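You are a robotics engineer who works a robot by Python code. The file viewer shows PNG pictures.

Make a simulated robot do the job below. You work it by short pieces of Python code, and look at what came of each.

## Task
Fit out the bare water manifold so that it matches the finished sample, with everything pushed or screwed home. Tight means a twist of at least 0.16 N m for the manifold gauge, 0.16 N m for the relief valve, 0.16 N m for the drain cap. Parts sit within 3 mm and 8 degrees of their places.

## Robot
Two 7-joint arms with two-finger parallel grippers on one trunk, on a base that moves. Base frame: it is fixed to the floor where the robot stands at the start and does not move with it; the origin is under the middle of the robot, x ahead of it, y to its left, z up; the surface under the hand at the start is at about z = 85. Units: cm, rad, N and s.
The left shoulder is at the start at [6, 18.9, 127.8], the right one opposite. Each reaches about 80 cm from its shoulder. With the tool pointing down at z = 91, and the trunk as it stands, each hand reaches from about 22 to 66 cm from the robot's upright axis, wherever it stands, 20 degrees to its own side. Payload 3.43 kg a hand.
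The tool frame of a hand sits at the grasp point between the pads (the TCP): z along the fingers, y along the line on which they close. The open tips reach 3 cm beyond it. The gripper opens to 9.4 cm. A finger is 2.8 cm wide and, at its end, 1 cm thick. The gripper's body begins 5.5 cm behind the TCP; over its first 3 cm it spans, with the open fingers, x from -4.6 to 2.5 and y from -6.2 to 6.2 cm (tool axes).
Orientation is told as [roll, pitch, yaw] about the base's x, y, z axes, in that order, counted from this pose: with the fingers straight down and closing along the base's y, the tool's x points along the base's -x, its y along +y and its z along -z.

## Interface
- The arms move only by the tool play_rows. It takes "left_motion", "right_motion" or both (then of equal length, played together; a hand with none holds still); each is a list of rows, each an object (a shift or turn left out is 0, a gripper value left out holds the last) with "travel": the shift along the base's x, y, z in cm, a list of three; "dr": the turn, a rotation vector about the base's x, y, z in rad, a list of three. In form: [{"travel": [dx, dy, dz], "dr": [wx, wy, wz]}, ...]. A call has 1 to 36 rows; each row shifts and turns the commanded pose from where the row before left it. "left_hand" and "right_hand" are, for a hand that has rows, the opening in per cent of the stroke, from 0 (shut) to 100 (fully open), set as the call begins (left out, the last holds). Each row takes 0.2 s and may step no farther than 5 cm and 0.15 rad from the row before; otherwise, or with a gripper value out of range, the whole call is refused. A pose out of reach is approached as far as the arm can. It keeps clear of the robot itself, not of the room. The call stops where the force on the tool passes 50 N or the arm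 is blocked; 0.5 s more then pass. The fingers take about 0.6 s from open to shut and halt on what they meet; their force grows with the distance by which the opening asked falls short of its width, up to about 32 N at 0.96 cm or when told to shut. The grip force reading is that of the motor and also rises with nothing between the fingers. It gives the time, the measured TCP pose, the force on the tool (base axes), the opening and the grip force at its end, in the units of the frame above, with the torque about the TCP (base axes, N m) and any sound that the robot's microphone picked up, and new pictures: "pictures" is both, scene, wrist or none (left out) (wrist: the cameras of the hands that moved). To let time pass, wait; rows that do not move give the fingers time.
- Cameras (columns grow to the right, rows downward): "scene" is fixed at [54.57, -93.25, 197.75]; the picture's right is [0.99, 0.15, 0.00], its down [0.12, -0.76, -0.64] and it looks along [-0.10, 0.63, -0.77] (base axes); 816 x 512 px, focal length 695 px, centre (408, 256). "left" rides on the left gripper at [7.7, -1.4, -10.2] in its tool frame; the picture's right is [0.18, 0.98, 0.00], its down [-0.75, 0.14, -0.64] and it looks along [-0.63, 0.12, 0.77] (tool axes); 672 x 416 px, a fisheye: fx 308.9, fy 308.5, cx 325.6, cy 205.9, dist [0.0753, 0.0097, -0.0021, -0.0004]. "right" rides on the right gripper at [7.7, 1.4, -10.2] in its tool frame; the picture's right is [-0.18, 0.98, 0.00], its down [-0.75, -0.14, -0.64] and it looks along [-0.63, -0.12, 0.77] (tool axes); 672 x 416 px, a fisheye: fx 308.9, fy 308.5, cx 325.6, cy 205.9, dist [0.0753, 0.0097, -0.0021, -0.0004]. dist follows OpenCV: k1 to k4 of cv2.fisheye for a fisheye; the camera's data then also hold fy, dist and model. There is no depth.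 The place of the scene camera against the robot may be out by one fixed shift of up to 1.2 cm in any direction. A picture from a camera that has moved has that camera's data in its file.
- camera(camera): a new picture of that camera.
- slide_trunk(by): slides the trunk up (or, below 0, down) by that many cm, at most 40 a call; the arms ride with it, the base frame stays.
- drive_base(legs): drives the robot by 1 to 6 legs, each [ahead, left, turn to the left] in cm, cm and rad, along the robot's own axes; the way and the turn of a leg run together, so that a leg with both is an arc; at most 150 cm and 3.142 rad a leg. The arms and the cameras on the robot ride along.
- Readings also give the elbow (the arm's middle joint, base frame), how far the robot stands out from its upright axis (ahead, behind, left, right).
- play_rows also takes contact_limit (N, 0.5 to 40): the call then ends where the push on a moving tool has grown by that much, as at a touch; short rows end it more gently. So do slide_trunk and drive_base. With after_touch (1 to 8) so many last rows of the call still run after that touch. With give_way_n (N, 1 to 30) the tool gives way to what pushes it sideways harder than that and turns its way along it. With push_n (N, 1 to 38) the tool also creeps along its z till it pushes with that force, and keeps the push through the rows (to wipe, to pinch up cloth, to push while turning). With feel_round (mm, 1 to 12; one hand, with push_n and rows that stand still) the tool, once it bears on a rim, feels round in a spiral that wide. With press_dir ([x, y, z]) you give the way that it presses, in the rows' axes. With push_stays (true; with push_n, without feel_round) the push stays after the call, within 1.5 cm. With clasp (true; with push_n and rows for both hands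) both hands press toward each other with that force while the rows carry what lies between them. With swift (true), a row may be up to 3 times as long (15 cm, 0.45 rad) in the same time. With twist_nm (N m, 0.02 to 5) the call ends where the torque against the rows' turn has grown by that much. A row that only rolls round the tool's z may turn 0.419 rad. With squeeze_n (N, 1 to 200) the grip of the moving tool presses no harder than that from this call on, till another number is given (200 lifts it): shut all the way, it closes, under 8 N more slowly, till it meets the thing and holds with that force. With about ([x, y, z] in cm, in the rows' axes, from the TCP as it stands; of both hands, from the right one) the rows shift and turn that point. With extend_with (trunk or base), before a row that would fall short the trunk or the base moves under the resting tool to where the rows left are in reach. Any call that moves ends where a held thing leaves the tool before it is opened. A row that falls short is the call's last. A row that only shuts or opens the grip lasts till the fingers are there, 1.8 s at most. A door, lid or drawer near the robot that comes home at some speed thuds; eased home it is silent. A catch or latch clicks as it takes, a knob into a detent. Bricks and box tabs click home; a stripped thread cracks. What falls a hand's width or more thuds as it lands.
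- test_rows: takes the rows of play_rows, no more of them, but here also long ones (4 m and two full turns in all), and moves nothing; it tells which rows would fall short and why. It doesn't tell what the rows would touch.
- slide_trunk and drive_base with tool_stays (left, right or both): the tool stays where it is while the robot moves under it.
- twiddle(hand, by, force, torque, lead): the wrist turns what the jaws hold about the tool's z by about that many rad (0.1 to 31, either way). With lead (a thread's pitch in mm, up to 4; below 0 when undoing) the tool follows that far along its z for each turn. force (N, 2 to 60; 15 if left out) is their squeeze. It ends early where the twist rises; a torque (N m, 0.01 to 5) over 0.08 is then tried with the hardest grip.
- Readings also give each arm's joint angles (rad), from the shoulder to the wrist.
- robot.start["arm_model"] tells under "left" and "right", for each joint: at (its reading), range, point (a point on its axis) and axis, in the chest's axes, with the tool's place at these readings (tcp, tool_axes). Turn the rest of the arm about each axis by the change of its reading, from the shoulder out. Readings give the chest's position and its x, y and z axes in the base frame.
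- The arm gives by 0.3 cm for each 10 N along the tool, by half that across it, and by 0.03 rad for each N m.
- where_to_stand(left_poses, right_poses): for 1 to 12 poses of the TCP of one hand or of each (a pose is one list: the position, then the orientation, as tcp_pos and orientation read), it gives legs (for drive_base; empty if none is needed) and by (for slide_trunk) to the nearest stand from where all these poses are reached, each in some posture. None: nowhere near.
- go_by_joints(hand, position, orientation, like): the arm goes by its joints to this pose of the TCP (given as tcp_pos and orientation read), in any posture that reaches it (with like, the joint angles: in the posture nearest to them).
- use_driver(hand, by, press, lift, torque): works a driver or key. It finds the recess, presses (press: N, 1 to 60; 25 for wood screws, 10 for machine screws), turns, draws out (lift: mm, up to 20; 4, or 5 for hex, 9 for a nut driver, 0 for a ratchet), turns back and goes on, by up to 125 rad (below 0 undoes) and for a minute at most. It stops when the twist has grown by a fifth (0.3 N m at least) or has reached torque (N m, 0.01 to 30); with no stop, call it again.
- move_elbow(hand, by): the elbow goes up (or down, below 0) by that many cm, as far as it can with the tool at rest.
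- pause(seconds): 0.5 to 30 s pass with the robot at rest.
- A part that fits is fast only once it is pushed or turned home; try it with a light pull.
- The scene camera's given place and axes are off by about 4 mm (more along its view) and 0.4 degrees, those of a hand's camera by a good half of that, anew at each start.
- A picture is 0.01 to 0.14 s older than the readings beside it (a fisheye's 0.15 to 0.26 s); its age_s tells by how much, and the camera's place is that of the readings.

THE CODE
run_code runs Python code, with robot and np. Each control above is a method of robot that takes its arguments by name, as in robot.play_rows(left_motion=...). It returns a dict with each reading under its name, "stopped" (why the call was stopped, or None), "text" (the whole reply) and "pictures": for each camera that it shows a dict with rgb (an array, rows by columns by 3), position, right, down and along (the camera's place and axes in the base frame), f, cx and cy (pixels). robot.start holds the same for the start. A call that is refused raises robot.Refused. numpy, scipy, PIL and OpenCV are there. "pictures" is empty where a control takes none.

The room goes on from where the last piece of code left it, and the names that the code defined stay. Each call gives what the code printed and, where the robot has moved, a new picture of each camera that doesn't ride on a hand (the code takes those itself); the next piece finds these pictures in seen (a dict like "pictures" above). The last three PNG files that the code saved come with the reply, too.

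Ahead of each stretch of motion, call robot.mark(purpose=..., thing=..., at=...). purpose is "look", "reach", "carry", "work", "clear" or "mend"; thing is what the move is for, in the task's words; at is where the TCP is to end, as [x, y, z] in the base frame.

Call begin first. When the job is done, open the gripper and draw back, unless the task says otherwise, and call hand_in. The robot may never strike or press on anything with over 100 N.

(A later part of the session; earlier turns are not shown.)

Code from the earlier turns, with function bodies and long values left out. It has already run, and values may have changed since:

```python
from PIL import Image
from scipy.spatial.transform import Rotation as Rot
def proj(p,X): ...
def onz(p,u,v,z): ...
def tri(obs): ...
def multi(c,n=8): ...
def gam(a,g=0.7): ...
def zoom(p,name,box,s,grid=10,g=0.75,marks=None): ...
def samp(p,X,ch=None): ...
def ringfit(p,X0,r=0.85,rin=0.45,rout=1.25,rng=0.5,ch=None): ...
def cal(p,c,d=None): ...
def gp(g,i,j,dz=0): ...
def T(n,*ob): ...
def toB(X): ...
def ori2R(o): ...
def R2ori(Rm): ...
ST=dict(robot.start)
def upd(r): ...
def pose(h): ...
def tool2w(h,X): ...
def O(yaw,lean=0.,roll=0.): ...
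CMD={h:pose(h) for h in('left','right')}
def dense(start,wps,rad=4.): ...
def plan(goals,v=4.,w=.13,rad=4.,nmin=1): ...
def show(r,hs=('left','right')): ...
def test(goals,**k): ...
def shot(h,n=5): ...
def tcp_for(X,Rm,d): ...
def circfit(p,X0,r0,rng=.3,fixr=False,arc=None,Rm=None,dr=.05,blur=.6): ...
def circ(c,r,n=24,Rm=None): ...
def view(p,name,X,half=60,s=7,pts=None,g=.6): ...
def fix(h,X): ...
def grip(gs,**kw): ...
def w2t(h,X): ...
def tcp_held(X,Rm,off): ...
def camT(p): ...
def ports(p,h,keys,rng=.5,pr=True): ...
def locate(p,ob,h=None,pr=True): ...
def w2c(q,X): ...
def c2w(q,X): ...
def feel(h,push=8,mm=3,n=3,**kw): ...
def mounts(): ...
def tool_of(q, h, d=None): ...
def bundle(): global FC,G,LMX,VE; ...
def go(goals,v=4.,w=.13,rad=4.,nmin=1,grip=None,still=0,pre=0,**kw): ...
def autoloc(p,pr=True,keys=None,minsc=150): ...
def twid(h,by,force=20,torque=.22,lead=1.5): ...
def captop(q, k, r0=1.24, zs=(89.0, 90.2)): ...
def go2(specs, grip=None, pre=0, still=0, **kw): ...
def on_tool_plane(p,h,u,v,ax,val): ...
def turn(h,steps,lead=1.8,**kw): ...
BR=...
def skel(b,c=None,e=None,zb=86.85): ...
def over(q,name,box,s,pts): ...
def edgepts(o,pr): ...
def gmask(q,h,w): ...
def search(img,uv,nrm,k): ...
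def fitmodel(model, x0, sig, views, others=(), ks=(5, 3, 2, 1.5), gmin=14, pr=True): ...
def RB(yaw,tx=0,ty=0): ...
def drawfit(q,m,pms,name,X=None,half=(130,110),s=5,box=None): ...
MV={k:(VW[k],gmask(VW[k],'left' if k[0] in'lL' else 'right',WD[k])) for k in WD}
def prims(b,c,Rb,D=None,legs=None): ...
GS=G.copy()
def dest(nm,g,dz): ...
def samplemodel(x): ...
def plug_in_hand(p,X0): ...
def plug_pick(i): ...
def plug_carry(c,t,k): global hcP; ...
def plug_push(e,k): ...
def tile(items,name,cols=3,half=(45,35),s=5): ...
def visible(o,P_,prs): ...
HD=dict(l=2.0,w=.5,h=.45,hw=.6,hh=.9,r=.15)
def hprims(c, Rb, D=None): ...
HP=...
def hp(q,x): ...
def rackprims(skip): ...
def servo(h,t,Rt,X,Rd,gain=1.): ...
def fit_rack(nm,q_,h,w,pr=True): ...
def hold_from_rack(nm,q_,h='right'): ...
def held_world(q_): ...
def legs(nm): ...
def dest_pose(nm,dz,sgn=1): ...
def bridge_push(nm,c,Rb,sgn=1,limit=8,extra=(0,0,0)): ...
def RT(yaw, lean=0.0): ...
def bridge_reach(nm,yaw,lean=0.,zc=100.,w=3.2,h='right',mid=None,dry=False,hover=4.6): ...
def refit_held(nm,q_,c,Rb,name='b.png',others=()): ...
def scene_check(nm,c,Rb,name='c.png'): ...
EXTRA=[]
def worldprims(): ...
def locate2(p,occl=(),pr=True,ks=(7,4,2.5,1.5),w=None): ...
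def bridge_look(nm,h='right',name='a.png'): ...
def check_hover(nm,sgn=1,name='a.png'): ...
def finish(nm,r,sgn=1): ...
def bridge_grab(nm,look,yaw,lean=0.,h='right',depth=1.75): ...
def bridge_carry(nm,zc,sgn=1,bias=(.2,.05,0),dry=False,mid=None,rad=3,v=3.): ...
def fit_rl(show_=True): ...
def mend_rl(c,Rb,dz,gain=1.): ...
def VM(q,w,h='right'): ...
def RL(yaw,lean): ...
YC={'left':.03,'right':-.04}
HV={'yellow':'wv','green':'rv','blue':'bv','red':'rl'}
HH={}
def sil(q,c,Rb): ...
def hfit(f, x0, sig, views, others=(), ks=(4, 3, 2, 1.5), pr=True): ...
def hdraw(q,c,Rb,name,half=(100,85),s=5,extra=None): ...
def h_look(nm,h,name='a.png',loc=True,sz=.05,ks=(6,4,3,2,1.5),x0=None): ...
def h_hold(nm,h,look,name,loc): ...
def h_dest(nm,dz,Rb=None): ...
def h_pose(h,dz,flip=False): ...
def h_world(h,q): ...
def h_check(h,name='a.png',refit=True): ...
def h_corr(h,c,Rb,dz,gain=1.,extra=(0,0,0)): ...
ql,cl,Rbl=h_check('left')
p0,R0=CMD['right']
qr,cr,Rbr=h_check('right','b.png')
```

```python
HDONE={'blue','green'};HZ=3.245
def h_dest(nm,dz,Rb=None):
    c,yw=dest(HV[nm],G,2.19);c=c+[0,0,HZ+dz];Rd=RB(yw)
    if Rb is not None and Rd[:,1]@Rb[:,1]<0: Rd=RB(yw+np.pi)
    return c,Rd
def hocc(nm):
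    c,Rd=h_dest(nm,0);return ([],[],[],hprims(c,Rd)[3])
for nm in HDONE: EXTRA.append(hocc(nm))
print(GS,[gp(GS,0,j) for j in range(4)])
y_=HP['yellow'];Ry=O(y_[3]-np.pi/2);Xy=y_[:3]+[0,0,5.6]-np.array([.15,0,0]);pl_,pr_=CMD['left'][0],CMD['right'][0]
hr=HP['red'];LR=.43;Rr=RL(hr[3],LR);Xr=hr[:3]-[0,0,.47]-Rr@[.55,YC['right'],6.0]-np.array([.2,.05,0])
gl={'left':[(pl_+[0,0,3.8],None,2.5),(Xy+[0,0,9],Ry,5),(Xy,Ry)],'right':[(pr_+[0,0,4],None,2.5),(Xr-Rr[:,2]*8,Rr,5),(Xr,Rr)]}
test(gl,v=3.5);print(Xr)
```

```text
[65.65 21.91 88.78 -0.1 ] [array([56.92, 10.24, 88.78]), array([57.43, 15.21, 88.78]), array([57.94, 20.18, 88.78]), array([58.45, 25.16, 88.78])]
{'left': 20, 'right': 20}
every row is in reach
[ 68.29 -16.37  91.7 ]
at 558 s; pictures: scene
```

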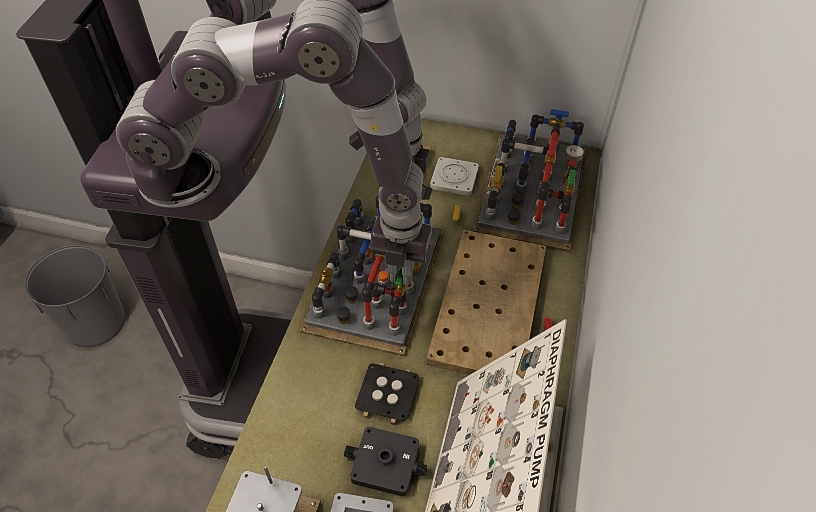

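```python
robot.mark(purpose='reach',thing='yellow valve handle (left hand) and red valve handle (right hand)',at=(hr[:3]-[0,0,.47]-Rr@[.55,0,2.55]).tolist())
go(gl,v=3.5,grip={'left':3.0,'right':5.3},pre=3)
ly=h_look('yellow','left');lr=h_look('red','right',name='b.png');MV['yA']=ly[0];MV['rA']=lr[0]
zoom(lr[0],'c.png',(0,0,672,416),2,grid=40,marks=None)
```

```text
t 563.6 stopped: None
  left [49.53 10.79 92.22] [0.002, 0.005, -1.566] F [0.6, 0.7, 0.1] M [-0.01, 0.0, 0.03] w 3.01 gf 0.0 err [ 0.11  0.06 -0.01] j [-0.19  0.94  0.64  1.1  -0.01  0.46 -1.37]
  right [ 68.26 -16.48  91.72] [-0.003, -0.432, 0.205] F [0.3, 0.5, 0.2] M [0.03, 0.02, 0.0] w 5.31 gf 0.1 err [-0.03 -0.11  0.02] j [-0.01  1.56 -0.03  0.83  0.22  0.37 -0.38]
  TEXT: left joints allow a turn about the tool's z of: [1.571, -4.363] | right joints allow a turn about the tool's z of: [3.316, -2.618]
Traceback (most recent call last):
  File "code118", line 3, in <module>
    ly=h_look('yellow','left');lr=h_look('red','right',name='b.png');MV['yA']=ly[0];MV['rA']=lr[0]
  File "code108", line 25, in h_look
    p=shot(h);q=locate2(p) if loc else cal(p,h);x0=HP[nm] if x0 is None else x0
                ~~~~~~~^^^
  File "code77", line 20, in locate2
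    PT=[edgepts(q_['position'],pm) for pm in W];P_=np.vstack([a for a,b in PT]);T_=np.vstack([b for a,b in PT]);uv=proj(q_,P_)
        ~~~~~~~^^^^^^^^^^^^^^^^^^^
  File "code55", line 29, in edgepts
    return np.vstack(P_),np.vstack(T_)
           ~~~~~~~~~^^^^
ValueError: need at least one array to concatenate
at 564 s; pictures: scene
```

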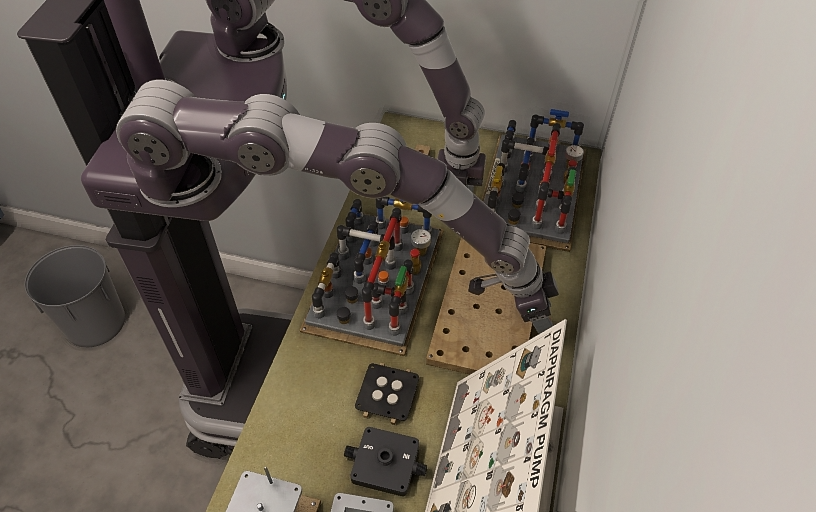

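```python
del EXTRA[-2:]
for nm in HDONE: EXTRA.append(hprims(*h_dest(nm,0)))
ly=h_look('yellow','left');lr=h_look('red','right',name='b.png',loc=False,sz=.1);MV['yA']=ly[0];MV['rA']=lr[0]
a=np.vstack([gam(ly[0]['rgb'],.7),gam(lr[0]['rgb'],.7)]);Image.fromarray(a).resize((1008,1248),Image.BICUBIC).save('c.png')
```

```text
locate2 shift [0.12 0.1  0.04] rot [0.0052, 0.0005, -0.0014] n 405 med 0.51
hfit [49.706, 10.944, 86.782, -0.023] sd [0.01, 0.043, 0.089, 0.006] n [76] med 0.52
yellow fit-known [ 0.14  0.21  0.15 -0.03] in tool [ 0.06 -0.09  5.49] ori [0.001, 0.009, -1.568]
hfit [70.297, -15.81, 86.79, 0.217] sd [0.059, 0.011, 0.052, 0.016] n [63] med 0.34
red fit-known [-0.16  0.14  0.3   0.01] in tool [0.03 0.08 5.43] ori [-0.002, -0.431, 0.206]
at 564 s; pictures: a.png, b.png, c.png
```

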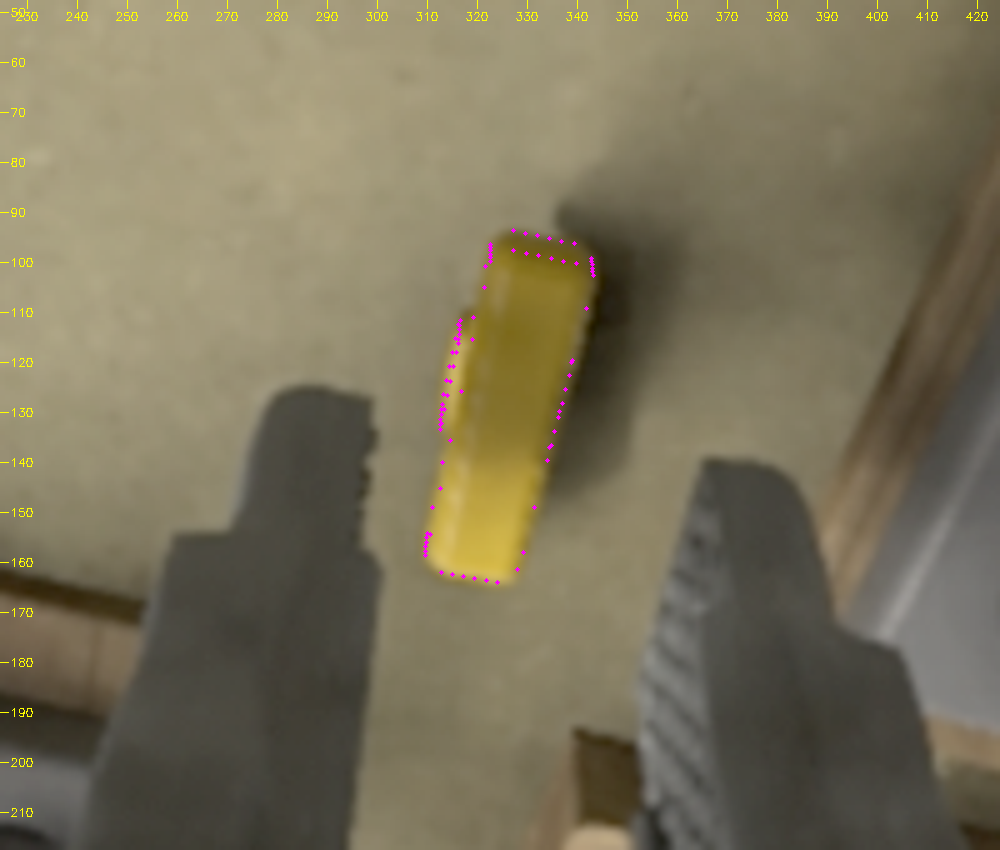

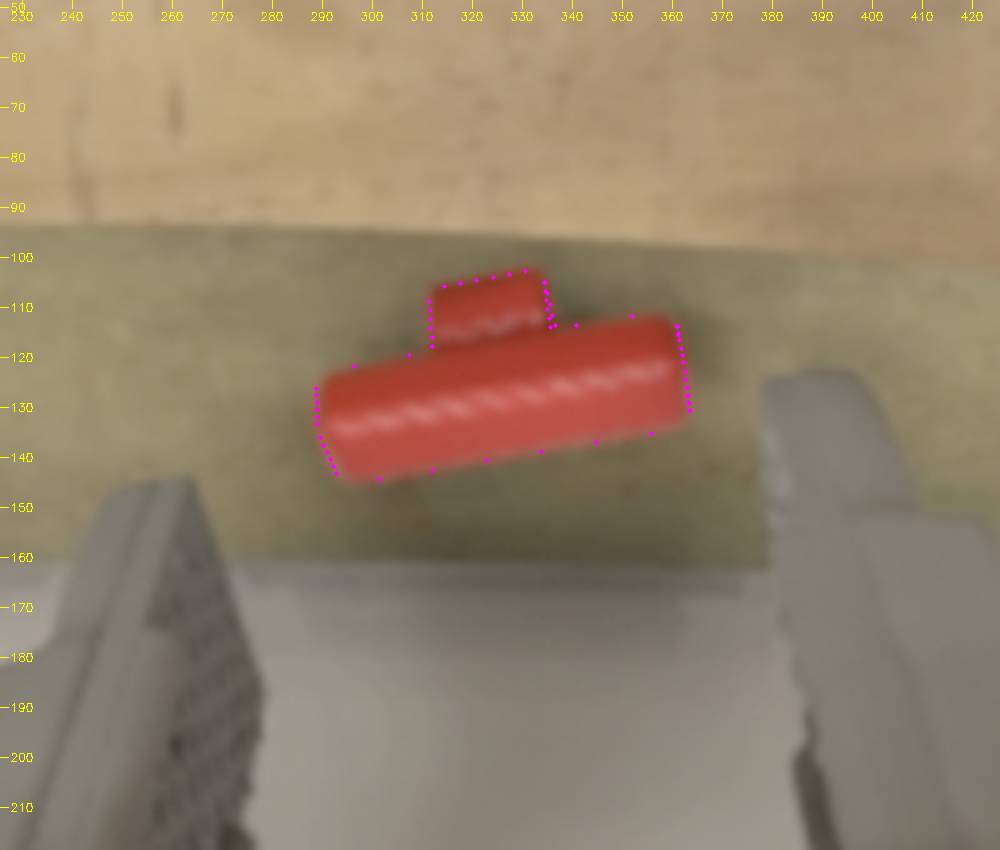

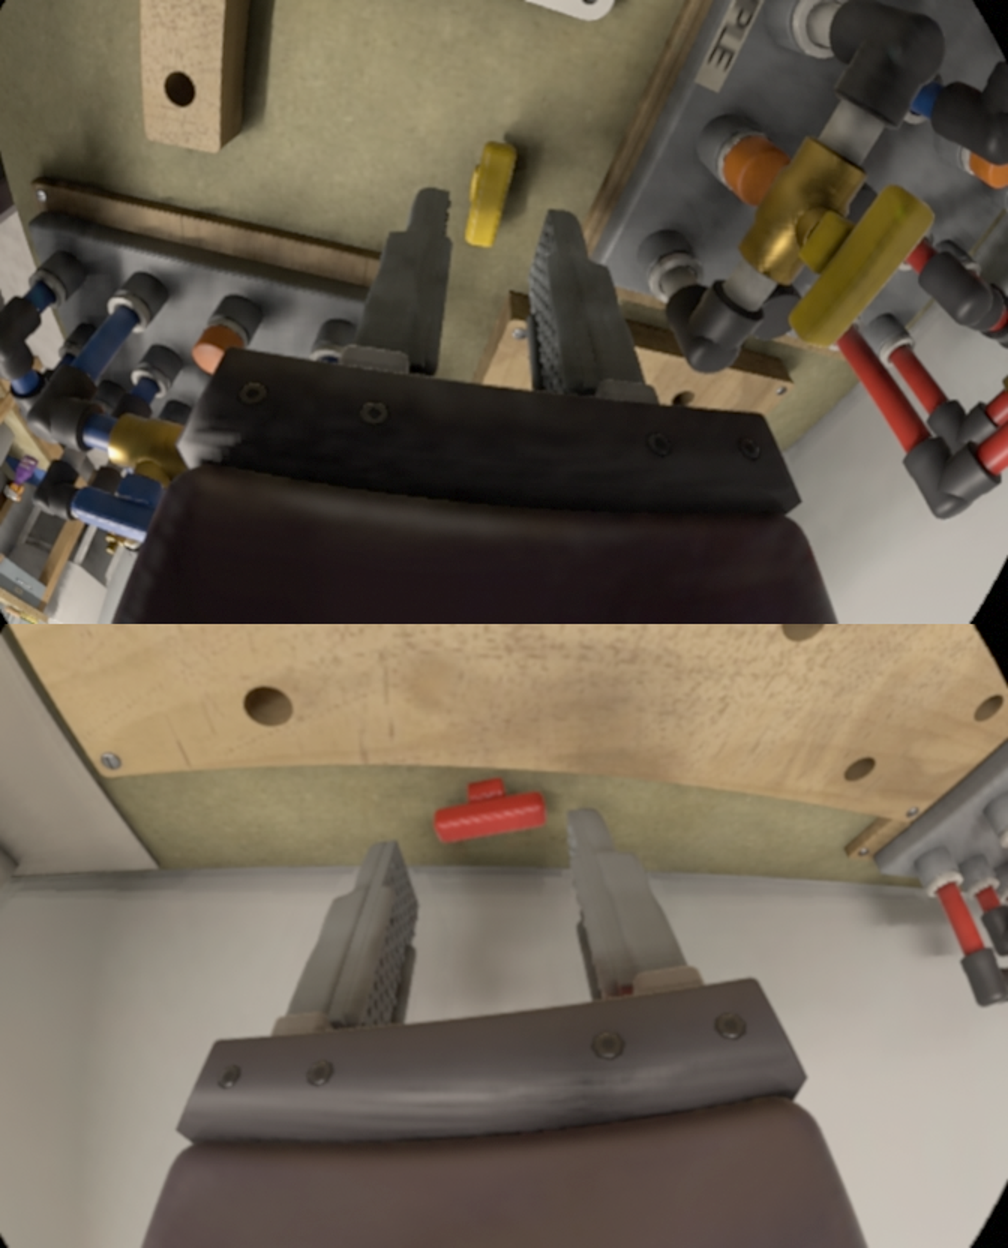

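```python
HD0=dict(HD)
def fd(x):
    HD.update(l=x[4],w=x[5],h=x[6],hw=x[7],hh=x[8]);return x[:3],RB(x[3])
vs=[VM(MV['bvh'],1.96),VM(MV['yA'],3.01,'left'),VM(ql,1.31,'left')]
x0=np.r_[49.65,10.85,86.6,-.02,HD0['l'],HD0['w'],HD0['h'],HD0['hw'],HD0['hh']]
xy=hfit(fd,x0,np.array([.3,.3,.3,.05,.1,.05,.05,.05,.08]),vs,ks=(4,3,2,1.5));fd(xy)
for i,(qq,m) in enumerate(vs[:2]): hdraw(qq,xy[:3],RB(xy[3]),'ab'[i]+'.png',(50,50),8)
vs=[VM(MV['rlA'],3.25),VM(MV['rlB'],3.25),VM(MV['bvA'],3.2),VM(MV['rlg'],1.97)]
qa=MV['rA'];qa2=dict(qa);qa2['position']=qa['position']+np.array([.18,.05,0])
xr=hfit(fd,np.r_[HP['red'],xy[4:]],np.array([.3,.3,.3,.05,.1,.05,.05,.05,.08]),vs+[VM(qa2,5.31)],[prims(BR['rl'],BR['rl']['c'],RB(G[3]))],ks=(4,3,2,1.5))
hdraw(qa2,xr[:3],RB(xr[3]),'c.png',(50,50),8);HD.update(HD0)
```

```text
hfit [49.746, 10.773, 86.37, -0.02, 2.104, 0.579, 0.459, 0.713, 0.786] sd [0.007, 0.014, 0.037, 0.005, 0.018, 0.01, 0.027, 0.009, 0.057] n [42, 77, 25] med 0.38
hfit [70.404, -15.76, 86.822, 0.22, 2.009, 0.577, 0.447, 0.682, 0.848] sd [0.007, 0.008, 0.024, 0.005, 0.009, 0.009, 0.017, 0.007, 0.036] n [69, 53, 55, 77, 62] med 0.52
at 564 s; pictures: a.png, b.png, c.png
```

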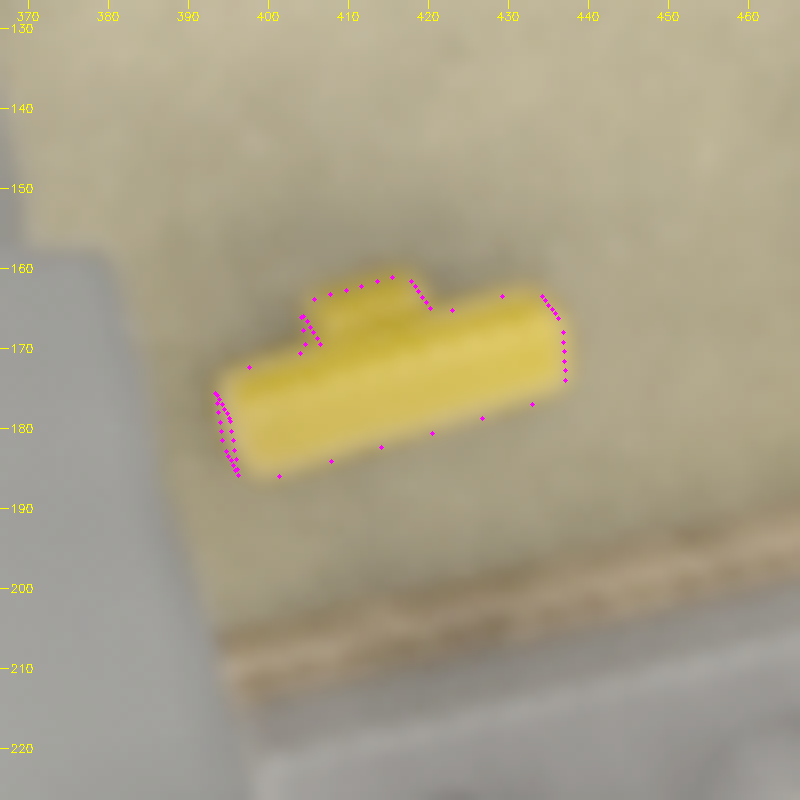

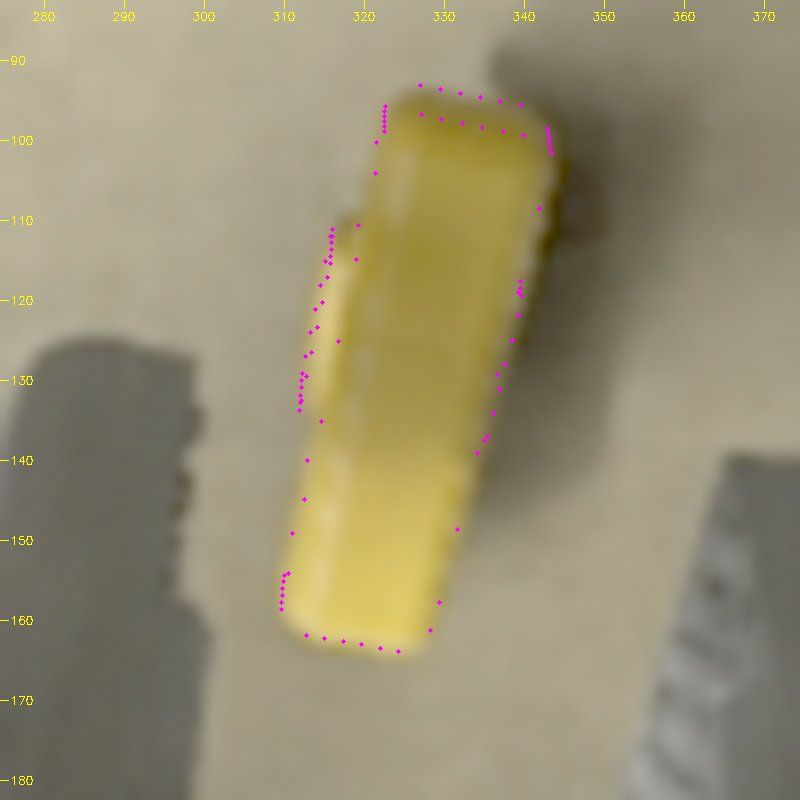

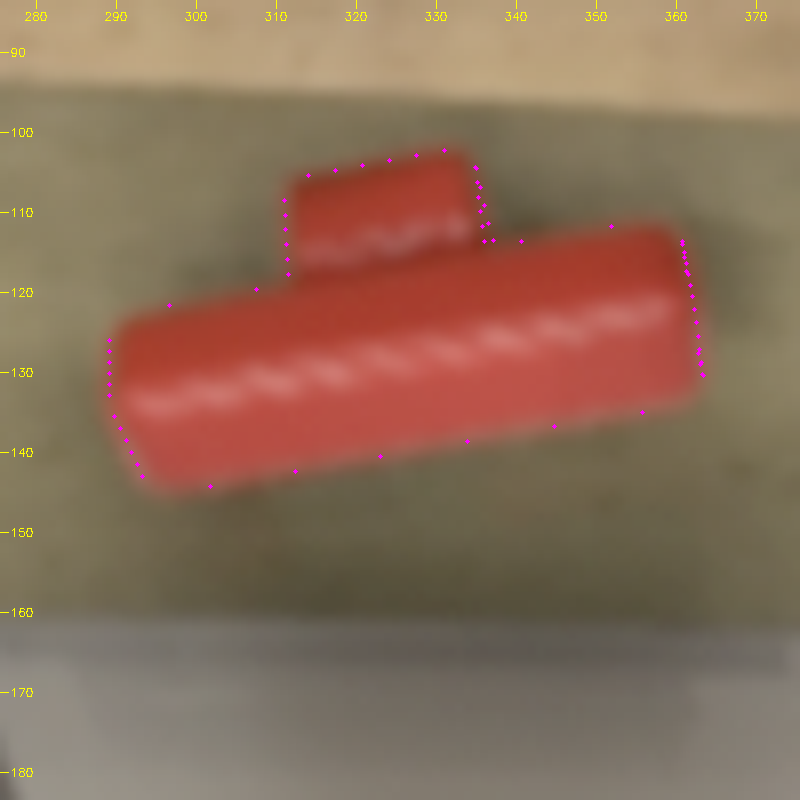

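```python
HD.update(l=2.06,w=.575,h=.455,hw=.69,hh=.82)
ly=h_look('yellow','left',sz=.02,x0=np.r_[49.72,10.85,86.55,-.02],ks=(3,2,1.5));lr=h_look('red','right',name='b.png',loc=False,sz=.02,x0=np.r_[70.45,-15.8,86.6,.215],ks=(3,2,1.5))
q_,x,t_,R_=ly;Rd=O(-.02-np.pi/2);Xl,Rl=servo('left',t_,R_,x[:3]-Rd@[0,YC['left'],2.15],Rd)
q_,x,t_,R_=lr;Rd=RL(.215,LR);Xr,Rr=servo('right',t_,R_,x[:3]-[0,0,.455]-Rd@[.55,YC['right'],2.55],Rd)
pl_,pr_=CMD['left'][0],CMD['right'][0];print(Xl,Xr)
gl={'left':[(Xl+[0,0,1.6],Rl,.6),(Xl,Rl)],'right':[(Xr-Rr[:,2]*1.7,Rr,.6),(Xr,Rr)]}
test(gl,v=.5)
go(gl,v=.5,contact_limit=5,still=1)
ly=h_look('yellow','left',sz=.03,x0=ly[1],ks=(4,3,2,1.5));lr=h_look('red','right',name='b.png',loc=False,sz=.05,x0=lr[1],ks=(4,3,2,1.5))
print('bar centre in tool',(lr[1][:3]-[0,0,.455]-lr[2])@lr[3])
```

```text
locate2 shift [0.12 0.09 0.04] rot [0.0051, 0.0004, -0.0015] n 407 med 0.49
hfit [49.727, 10.838, 86.556, -0.02] sd [0.007, 0.017, 0.021, 0.005] n [77] med 0.34
yellow fit-known [ 0.16  0.11 -0.07 -0.02] in tool [-0.04 -0.07  5.71] ori [0.001, 0.009, -1.568]
hfit [70.492, -15.79, 86.608, 0.218] sd [0.03, 0.01, 0.021, 0.016] n [62] med 0.36
red fit-known [0.03 0.16 0.12 0.01] in tool [-0.07  0.06  5.68] ori [-0.002, -0.431, 0.206]
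[49.32 10.74 88.67] [ 70.11 -15.91  88.66]
{'left': 9, 'right': 9}
right hand would fall short: row 8 (row 8: the arm is stretched; short by 0.5 cm and 0.0 rad; the last pose is in reach with the trunk moved by -5.0 cm; with extend_with the robot looks for a place from which the rows are in reach)
t 565.8 stopped: None
  left [49.51 10.75 89.  ] [0.001, -0.005, -1.593] F [0.0, 0.2, 0.1] M [-0.01, -0.03, -0.02] w 3.01 gf 0.2 err [0.19 0.01 0.33] j [-0.18  1.05  0.62  1.03  0.01  0.44 -1.42]
  right [ 69.89 -16.08  89.17] [-0.002, -0.433, 0.212] F [0.3, -0.3, 0.1] M [-0.01, 0.0, 0.01] w 5.31 gf 0.1 err [-0.22 -0.17  0.51] j [-0.02  1.95 -0.2   0.31  0.13  0.65 -0.28]
  TEXT: right hand out of reach, approached as far as the arm can: row 8 (row 8: the arm is stretched; short by 0.5 cm and 0.0 rad) | left joints allow a turn about the tool's z of: [1.571, -4.363] | right joints allow a turn about the tool's z of: [3.142, -2.618]
locate2 shift [0.05 0.06 0.14] rot [0.0017, -0.0051, 0.0005] n 334 med 0.52
hfit [49.676, 10.903, 86.65, -0.009] sd [0.008, 0.038, 0.061, 0.005] n [72] med 0.42
yellow fit-known [ 0.11  0.17  0.02 -0.01] in tool [0.03 0.02 2.3 ] ori [0.003, -0.003, -1.595]
hfit [70.368, -15.881, 86.622, 0.215] sd [0.037, 0.008, 0.028, 0.014] n [59] med 0.33
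red fit-known [-0.09  0.07  0.14  0.01] in tool [0.53 0.01 2.49] ori [-0.003, -0.43, 0.216]
bar centre in tool [0.72 0.01 2.91]
at 566 s; pictures: scene, a.png, b.png
```

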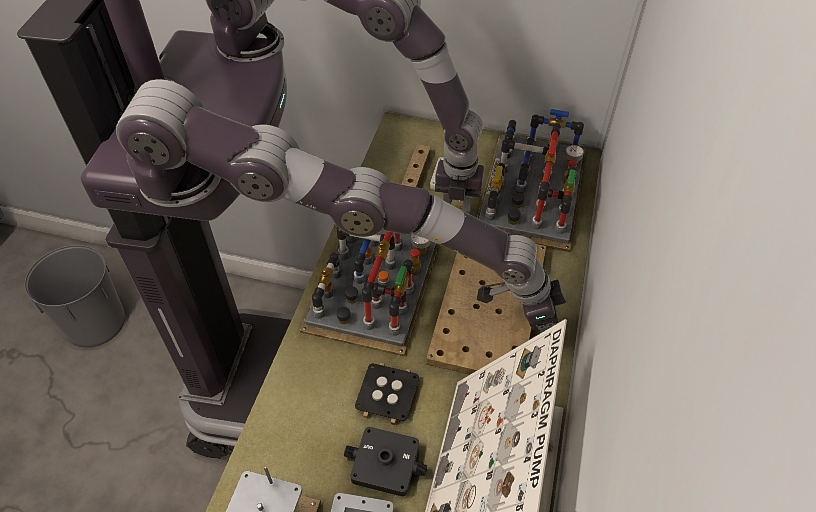

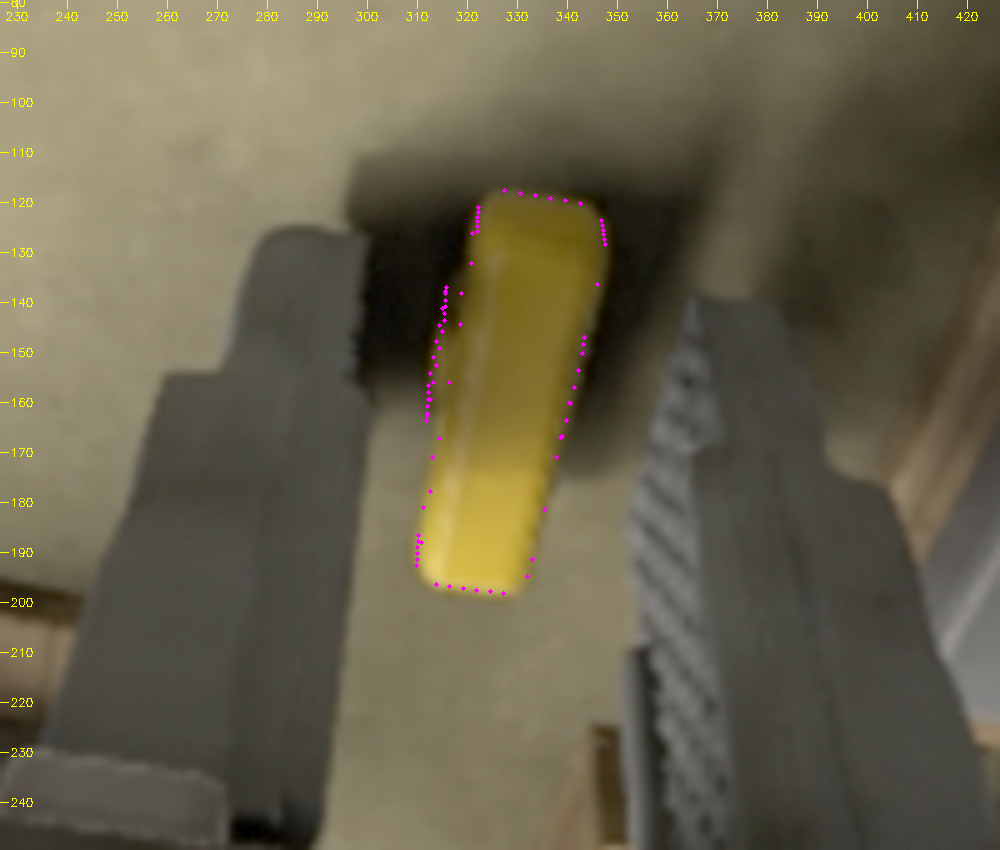

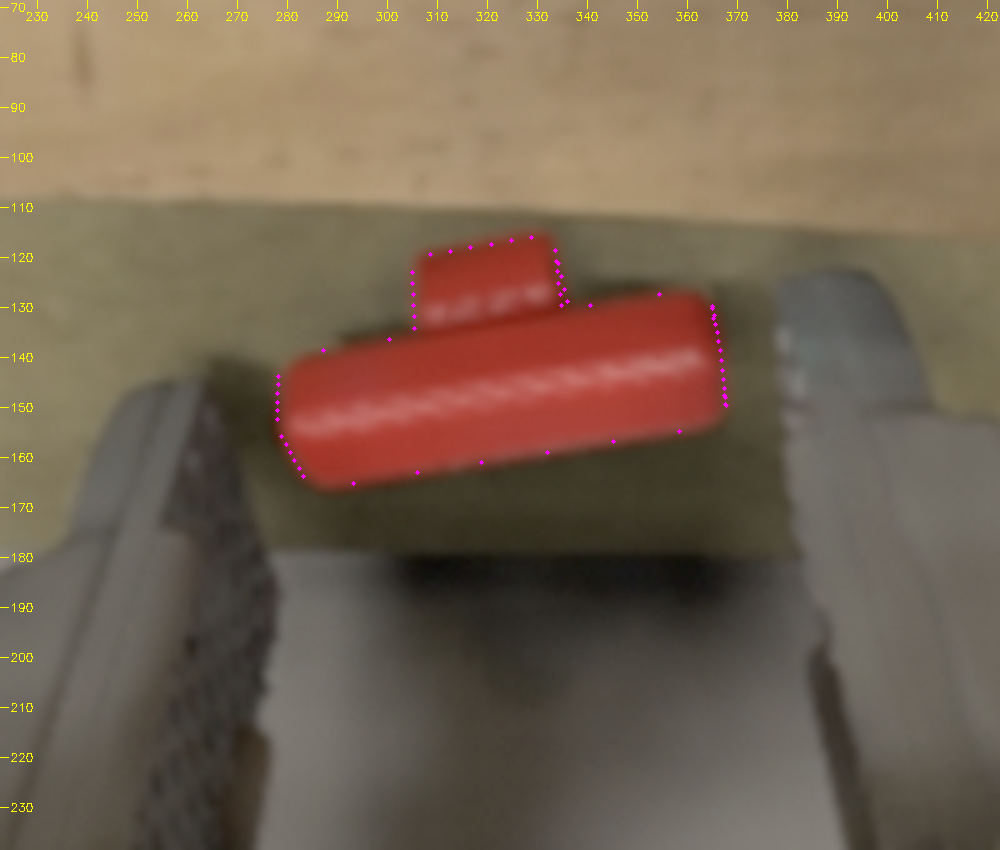

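```python
print(robot.test_rows(right_motion=[{'travel':[0,0,0]}])['text'])
for dz in(-.1,-.2,-.4,-.8): print(dz,robot.test_rows(right_motion=[{'travel':[0,0,dz]}])['text'][:110])
CMD['right']=pose('right');CMD['left']=pose('left')
q_,x,t_,R_=lr
for LR2 in(.45,.47,.49):
    Rd=RL(.215,LR2);Xr,Rr=servo('right',t_,R_,x[:3]-[0,0,.455]-Rd@[.6,YC['right'],2.55],Rd);print(LR2,Xr-CMD['right'][0]);test({'right':[(Xr+[0,0,-.3],Rr)]},v=.3)
```

```text
every row is in reach
-0.1 every row is in reach
-0.2 every row is in reach
-0.4 every row is in reach
-0.8 right hand would fall short: row 1 (row 1: the arm is stretched; short by 0.6 cm and 0.0 rad; the last pose is
0.45 [-0.02  0.04 -0.38]
{'right': 4}
every row is in reach
0.47 [-0.07  0.03 -0.4 ]
{'right': 4}
every row is in reach
0.49 [-0.12  0.02 -0.41]
{'right': 4}
every row is in reach
at 566 s; pictures: scene
```

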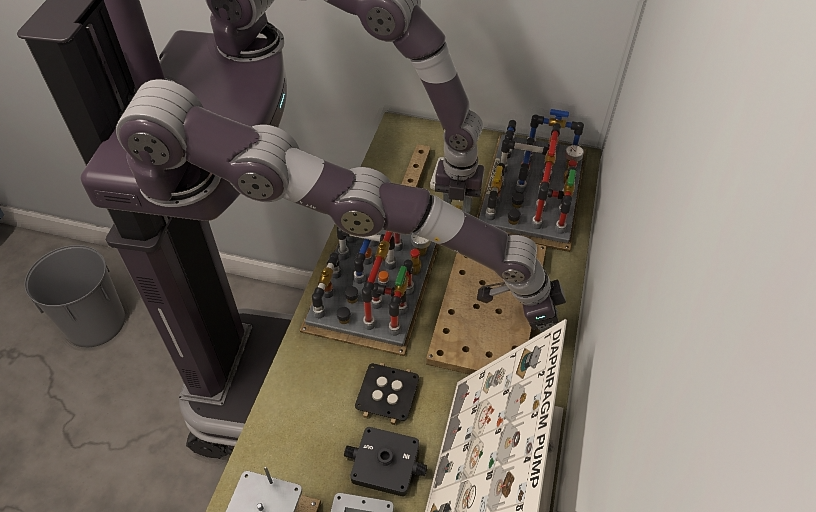

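```python
LR=.47;q_,x,t_,R_=lr;Rd=RL(.215,LR);Xr,Rr=servo('right',t_,R_,x[:3]-[0,0,.455]-Rd@[.6,YC['right'],2.55],Rd)
q_,x,t_,R_=ly;Rd=O(-.015-np.pi/2);Xl,Rl=servo('left',t_,R_,x[:3]-Rd@[0,YC['left'],2.12],Rd)
go({'left':[(Xl,Rl)],'right':[(Xr,Rr)]},v=.3,grip={'left':2.2,'right':4.8},contact_limit=5,still=1)
ly=h_look('yellow','left',sz=.03,x0=ly[1],ks=(4,3,2,1.5));lr=h_look('red','right',name='b.png',loc=False,sz=.05,x0=lr[1],ks=(4,3,2,1.5))
print('bar centre in tool',(lr[1][:3]-[0,0,.455]-lr[2])@lr[3]);MV['rB']=lr[0];MV['yB']=ly[0]
```

```text
t 567.9 stopped: stopped in row 4 (right hand): the arm was blocked (upper arm on the robot's body); the commanded pose is now the measured one
  left [49.41 10.76 88.74] [-0.002, -0.01, -1.585] F [0.2, 0.7, 0.0] M [0.01, -0.01, 0.02] w 2.23 gf 0.0 err [0. 0. 0.] j [-0.18  1.06  0.62  1.02  0.02  0.44 -1.42]
  right [ 69.69 -16.11  88.94] [-0.002, -0.471, 0.215] F [-0.3, -0.3, -0.4] M [0.01, -0.01, -0.02] w 4.82 gf 0.1 err [0. 0. 0.] j [-0.02  2.09 -0.21  0.05  0.13  0.74 -0.27]
  TEXT: left joints allow a turn about the tool's z of: [1.571, -4.363] | right joints allow a turn about the tool's z of: [3.316, -2.618] | the right upper arm leant on something, up to 47 N | hardest press of base, trunk or arm so far: 44 N | stops so far: 1 | stopped in row 4 (right hand): the arm was blocked (upper arm on the robot's body); the commanded pose is now the measured one
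locate2 shift [0.11 0.12 0.01] rot [0.0012, -0.0032, -0.002] n 338 med 0.51
hfit [49.712, 10.93, 86.711, -0.015] sd [0.011, 0.036, 0.058, 0.007] n [54] med 0.47
yellow fit-known [ 0.15  0.2   0.08 -0.02] in tool [0.08 0.02 2.13] ori [0.004, -0.007, -1.586]
hfit [70.563, -15.817, 86.701, 0.234] sd [0.053, 0.011, 0.038, 0.014] n [54] med 0.36
red fit-known [0.1  0.14 0.22 0.03] in tool [ 0.3  -0.11  2.33] ori [-0.004, -0.468, 0.215]
bar centre in tool [ 0.51 -0.11  2.74]
at 568 s; hardest press of base, trunk or arm so far: 44 N; pictures: scene, a.png, b.png
```

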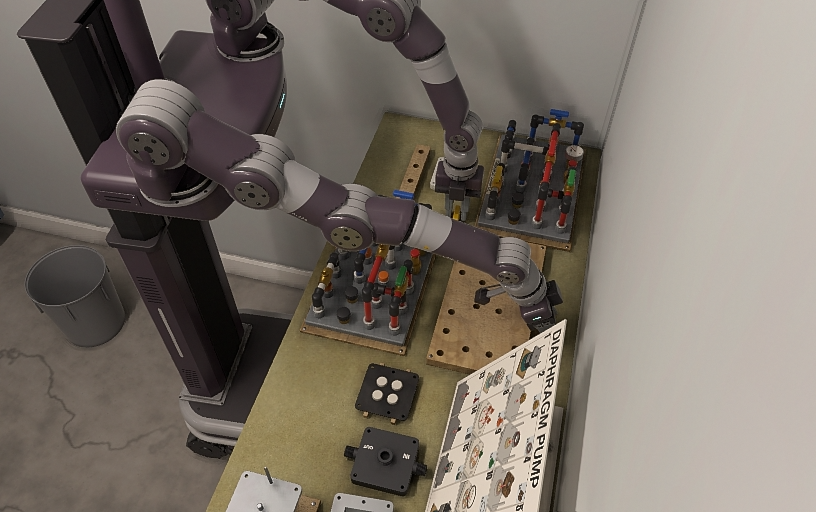

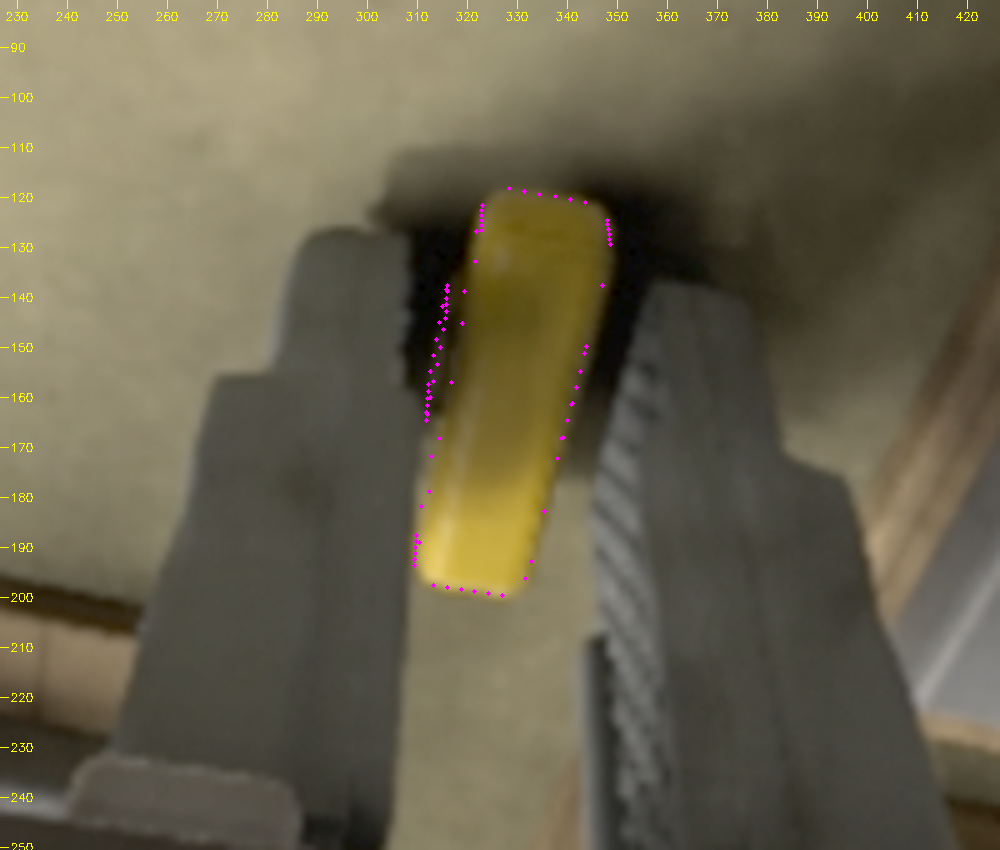

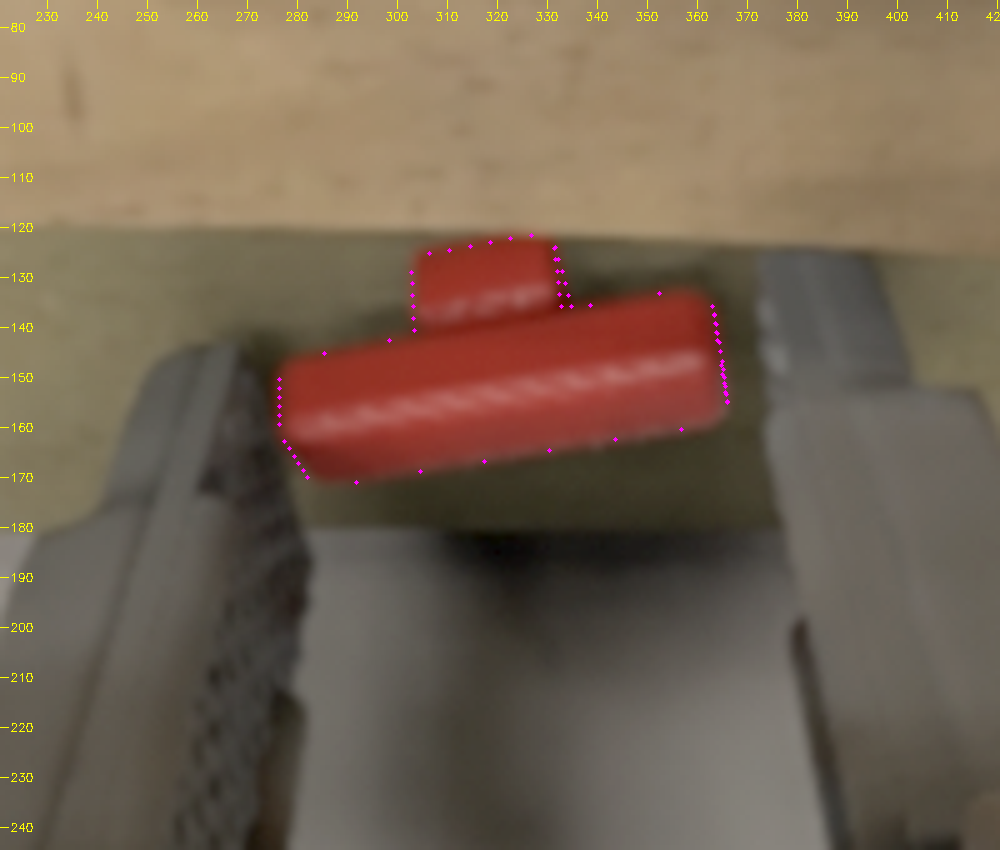

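```python
print(ST['right_elbow'])
robot.mark(purpose='mend',thing='right upper arm off the body, at the red valve handle',at=pose('right')[0].tolist())
r=upd(robot.move_elbow(hand='right',by=3.5));print(r['text'])
CMD['right']=pose('right')
lr=h_look('red','right',name='b.png',loc=False,sz=.05,x0=lr[1],ks=(4,3,2,1.5));print('bar centre in tool',(lr[1][:3]-[0,0,.455]-lr[2])@lr[3])
```

```text
[33.63, -18.19, 113.7]
time_s: 568.4
left_tcp_pos: [49.41, 10.76, 88.74]
left_orientation: [-0.002, -0.01, -1.585]
left_force: [0.7, 0.3, 0.3]
left_moment: [0.01, -0.02, -0.03]
left_width: 2.23
left_finger_force: 0.0
left_joint angles: [-0.182, 1.058, 0.621, 1.023, 0.021, 0.436, -1.422]
left_elbow: [35.06, 13.52, 132.49]
right_tcp_pos: [69.7, -16.16, 88.96]
right_orientation: [-0.002, -0.471, 0.215]
right_force: [0.6, -0.3, -0.2]
right_moment: [-0.01, 0.0, -0.01]
right_width: 4.82
right_finger_force: 0.1
right_joint angles: [-0.017, 2.087, -0.206, 0.054, 0.127, 0.744, -0.271]
right_elbow: [33.63, -18.19, 113.7]
right hand out of reach, approached as far as the arm can: row 1
trunk travel left (down, up): [-87.1, 11.9]
robot x, y, heading: [-0.28, -0.21, -0.001]
stands out: [72.9, 23.0, 26.5, 25.6]
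chest position: [0.28, 0.08, 129.74]
chest axes: [[1.0, 0.0, -0.0027], [0.0, 1.0, 0.0002], [0.0027, -0.0002, 1.0]]
hardest press of base, trunk or arm so far: 44 N
stops so far: 1
hfit [70.483, -15.698, 86.681, 0.238] sd [0.04, 0.008, 0.029, 0.014] n [62] med 0.26
red fit-known [0.02 0.25 0.2  0.03] in tool [ 0.36 -0.06  2.33] ori [-0.003, -0.468, 0.214]
bar centre in tool [ 0.57 -0.06  2.73]
at 568 s; hardest press of base, trunk or arm so far: 44 N; pictures: scene, b.png
```

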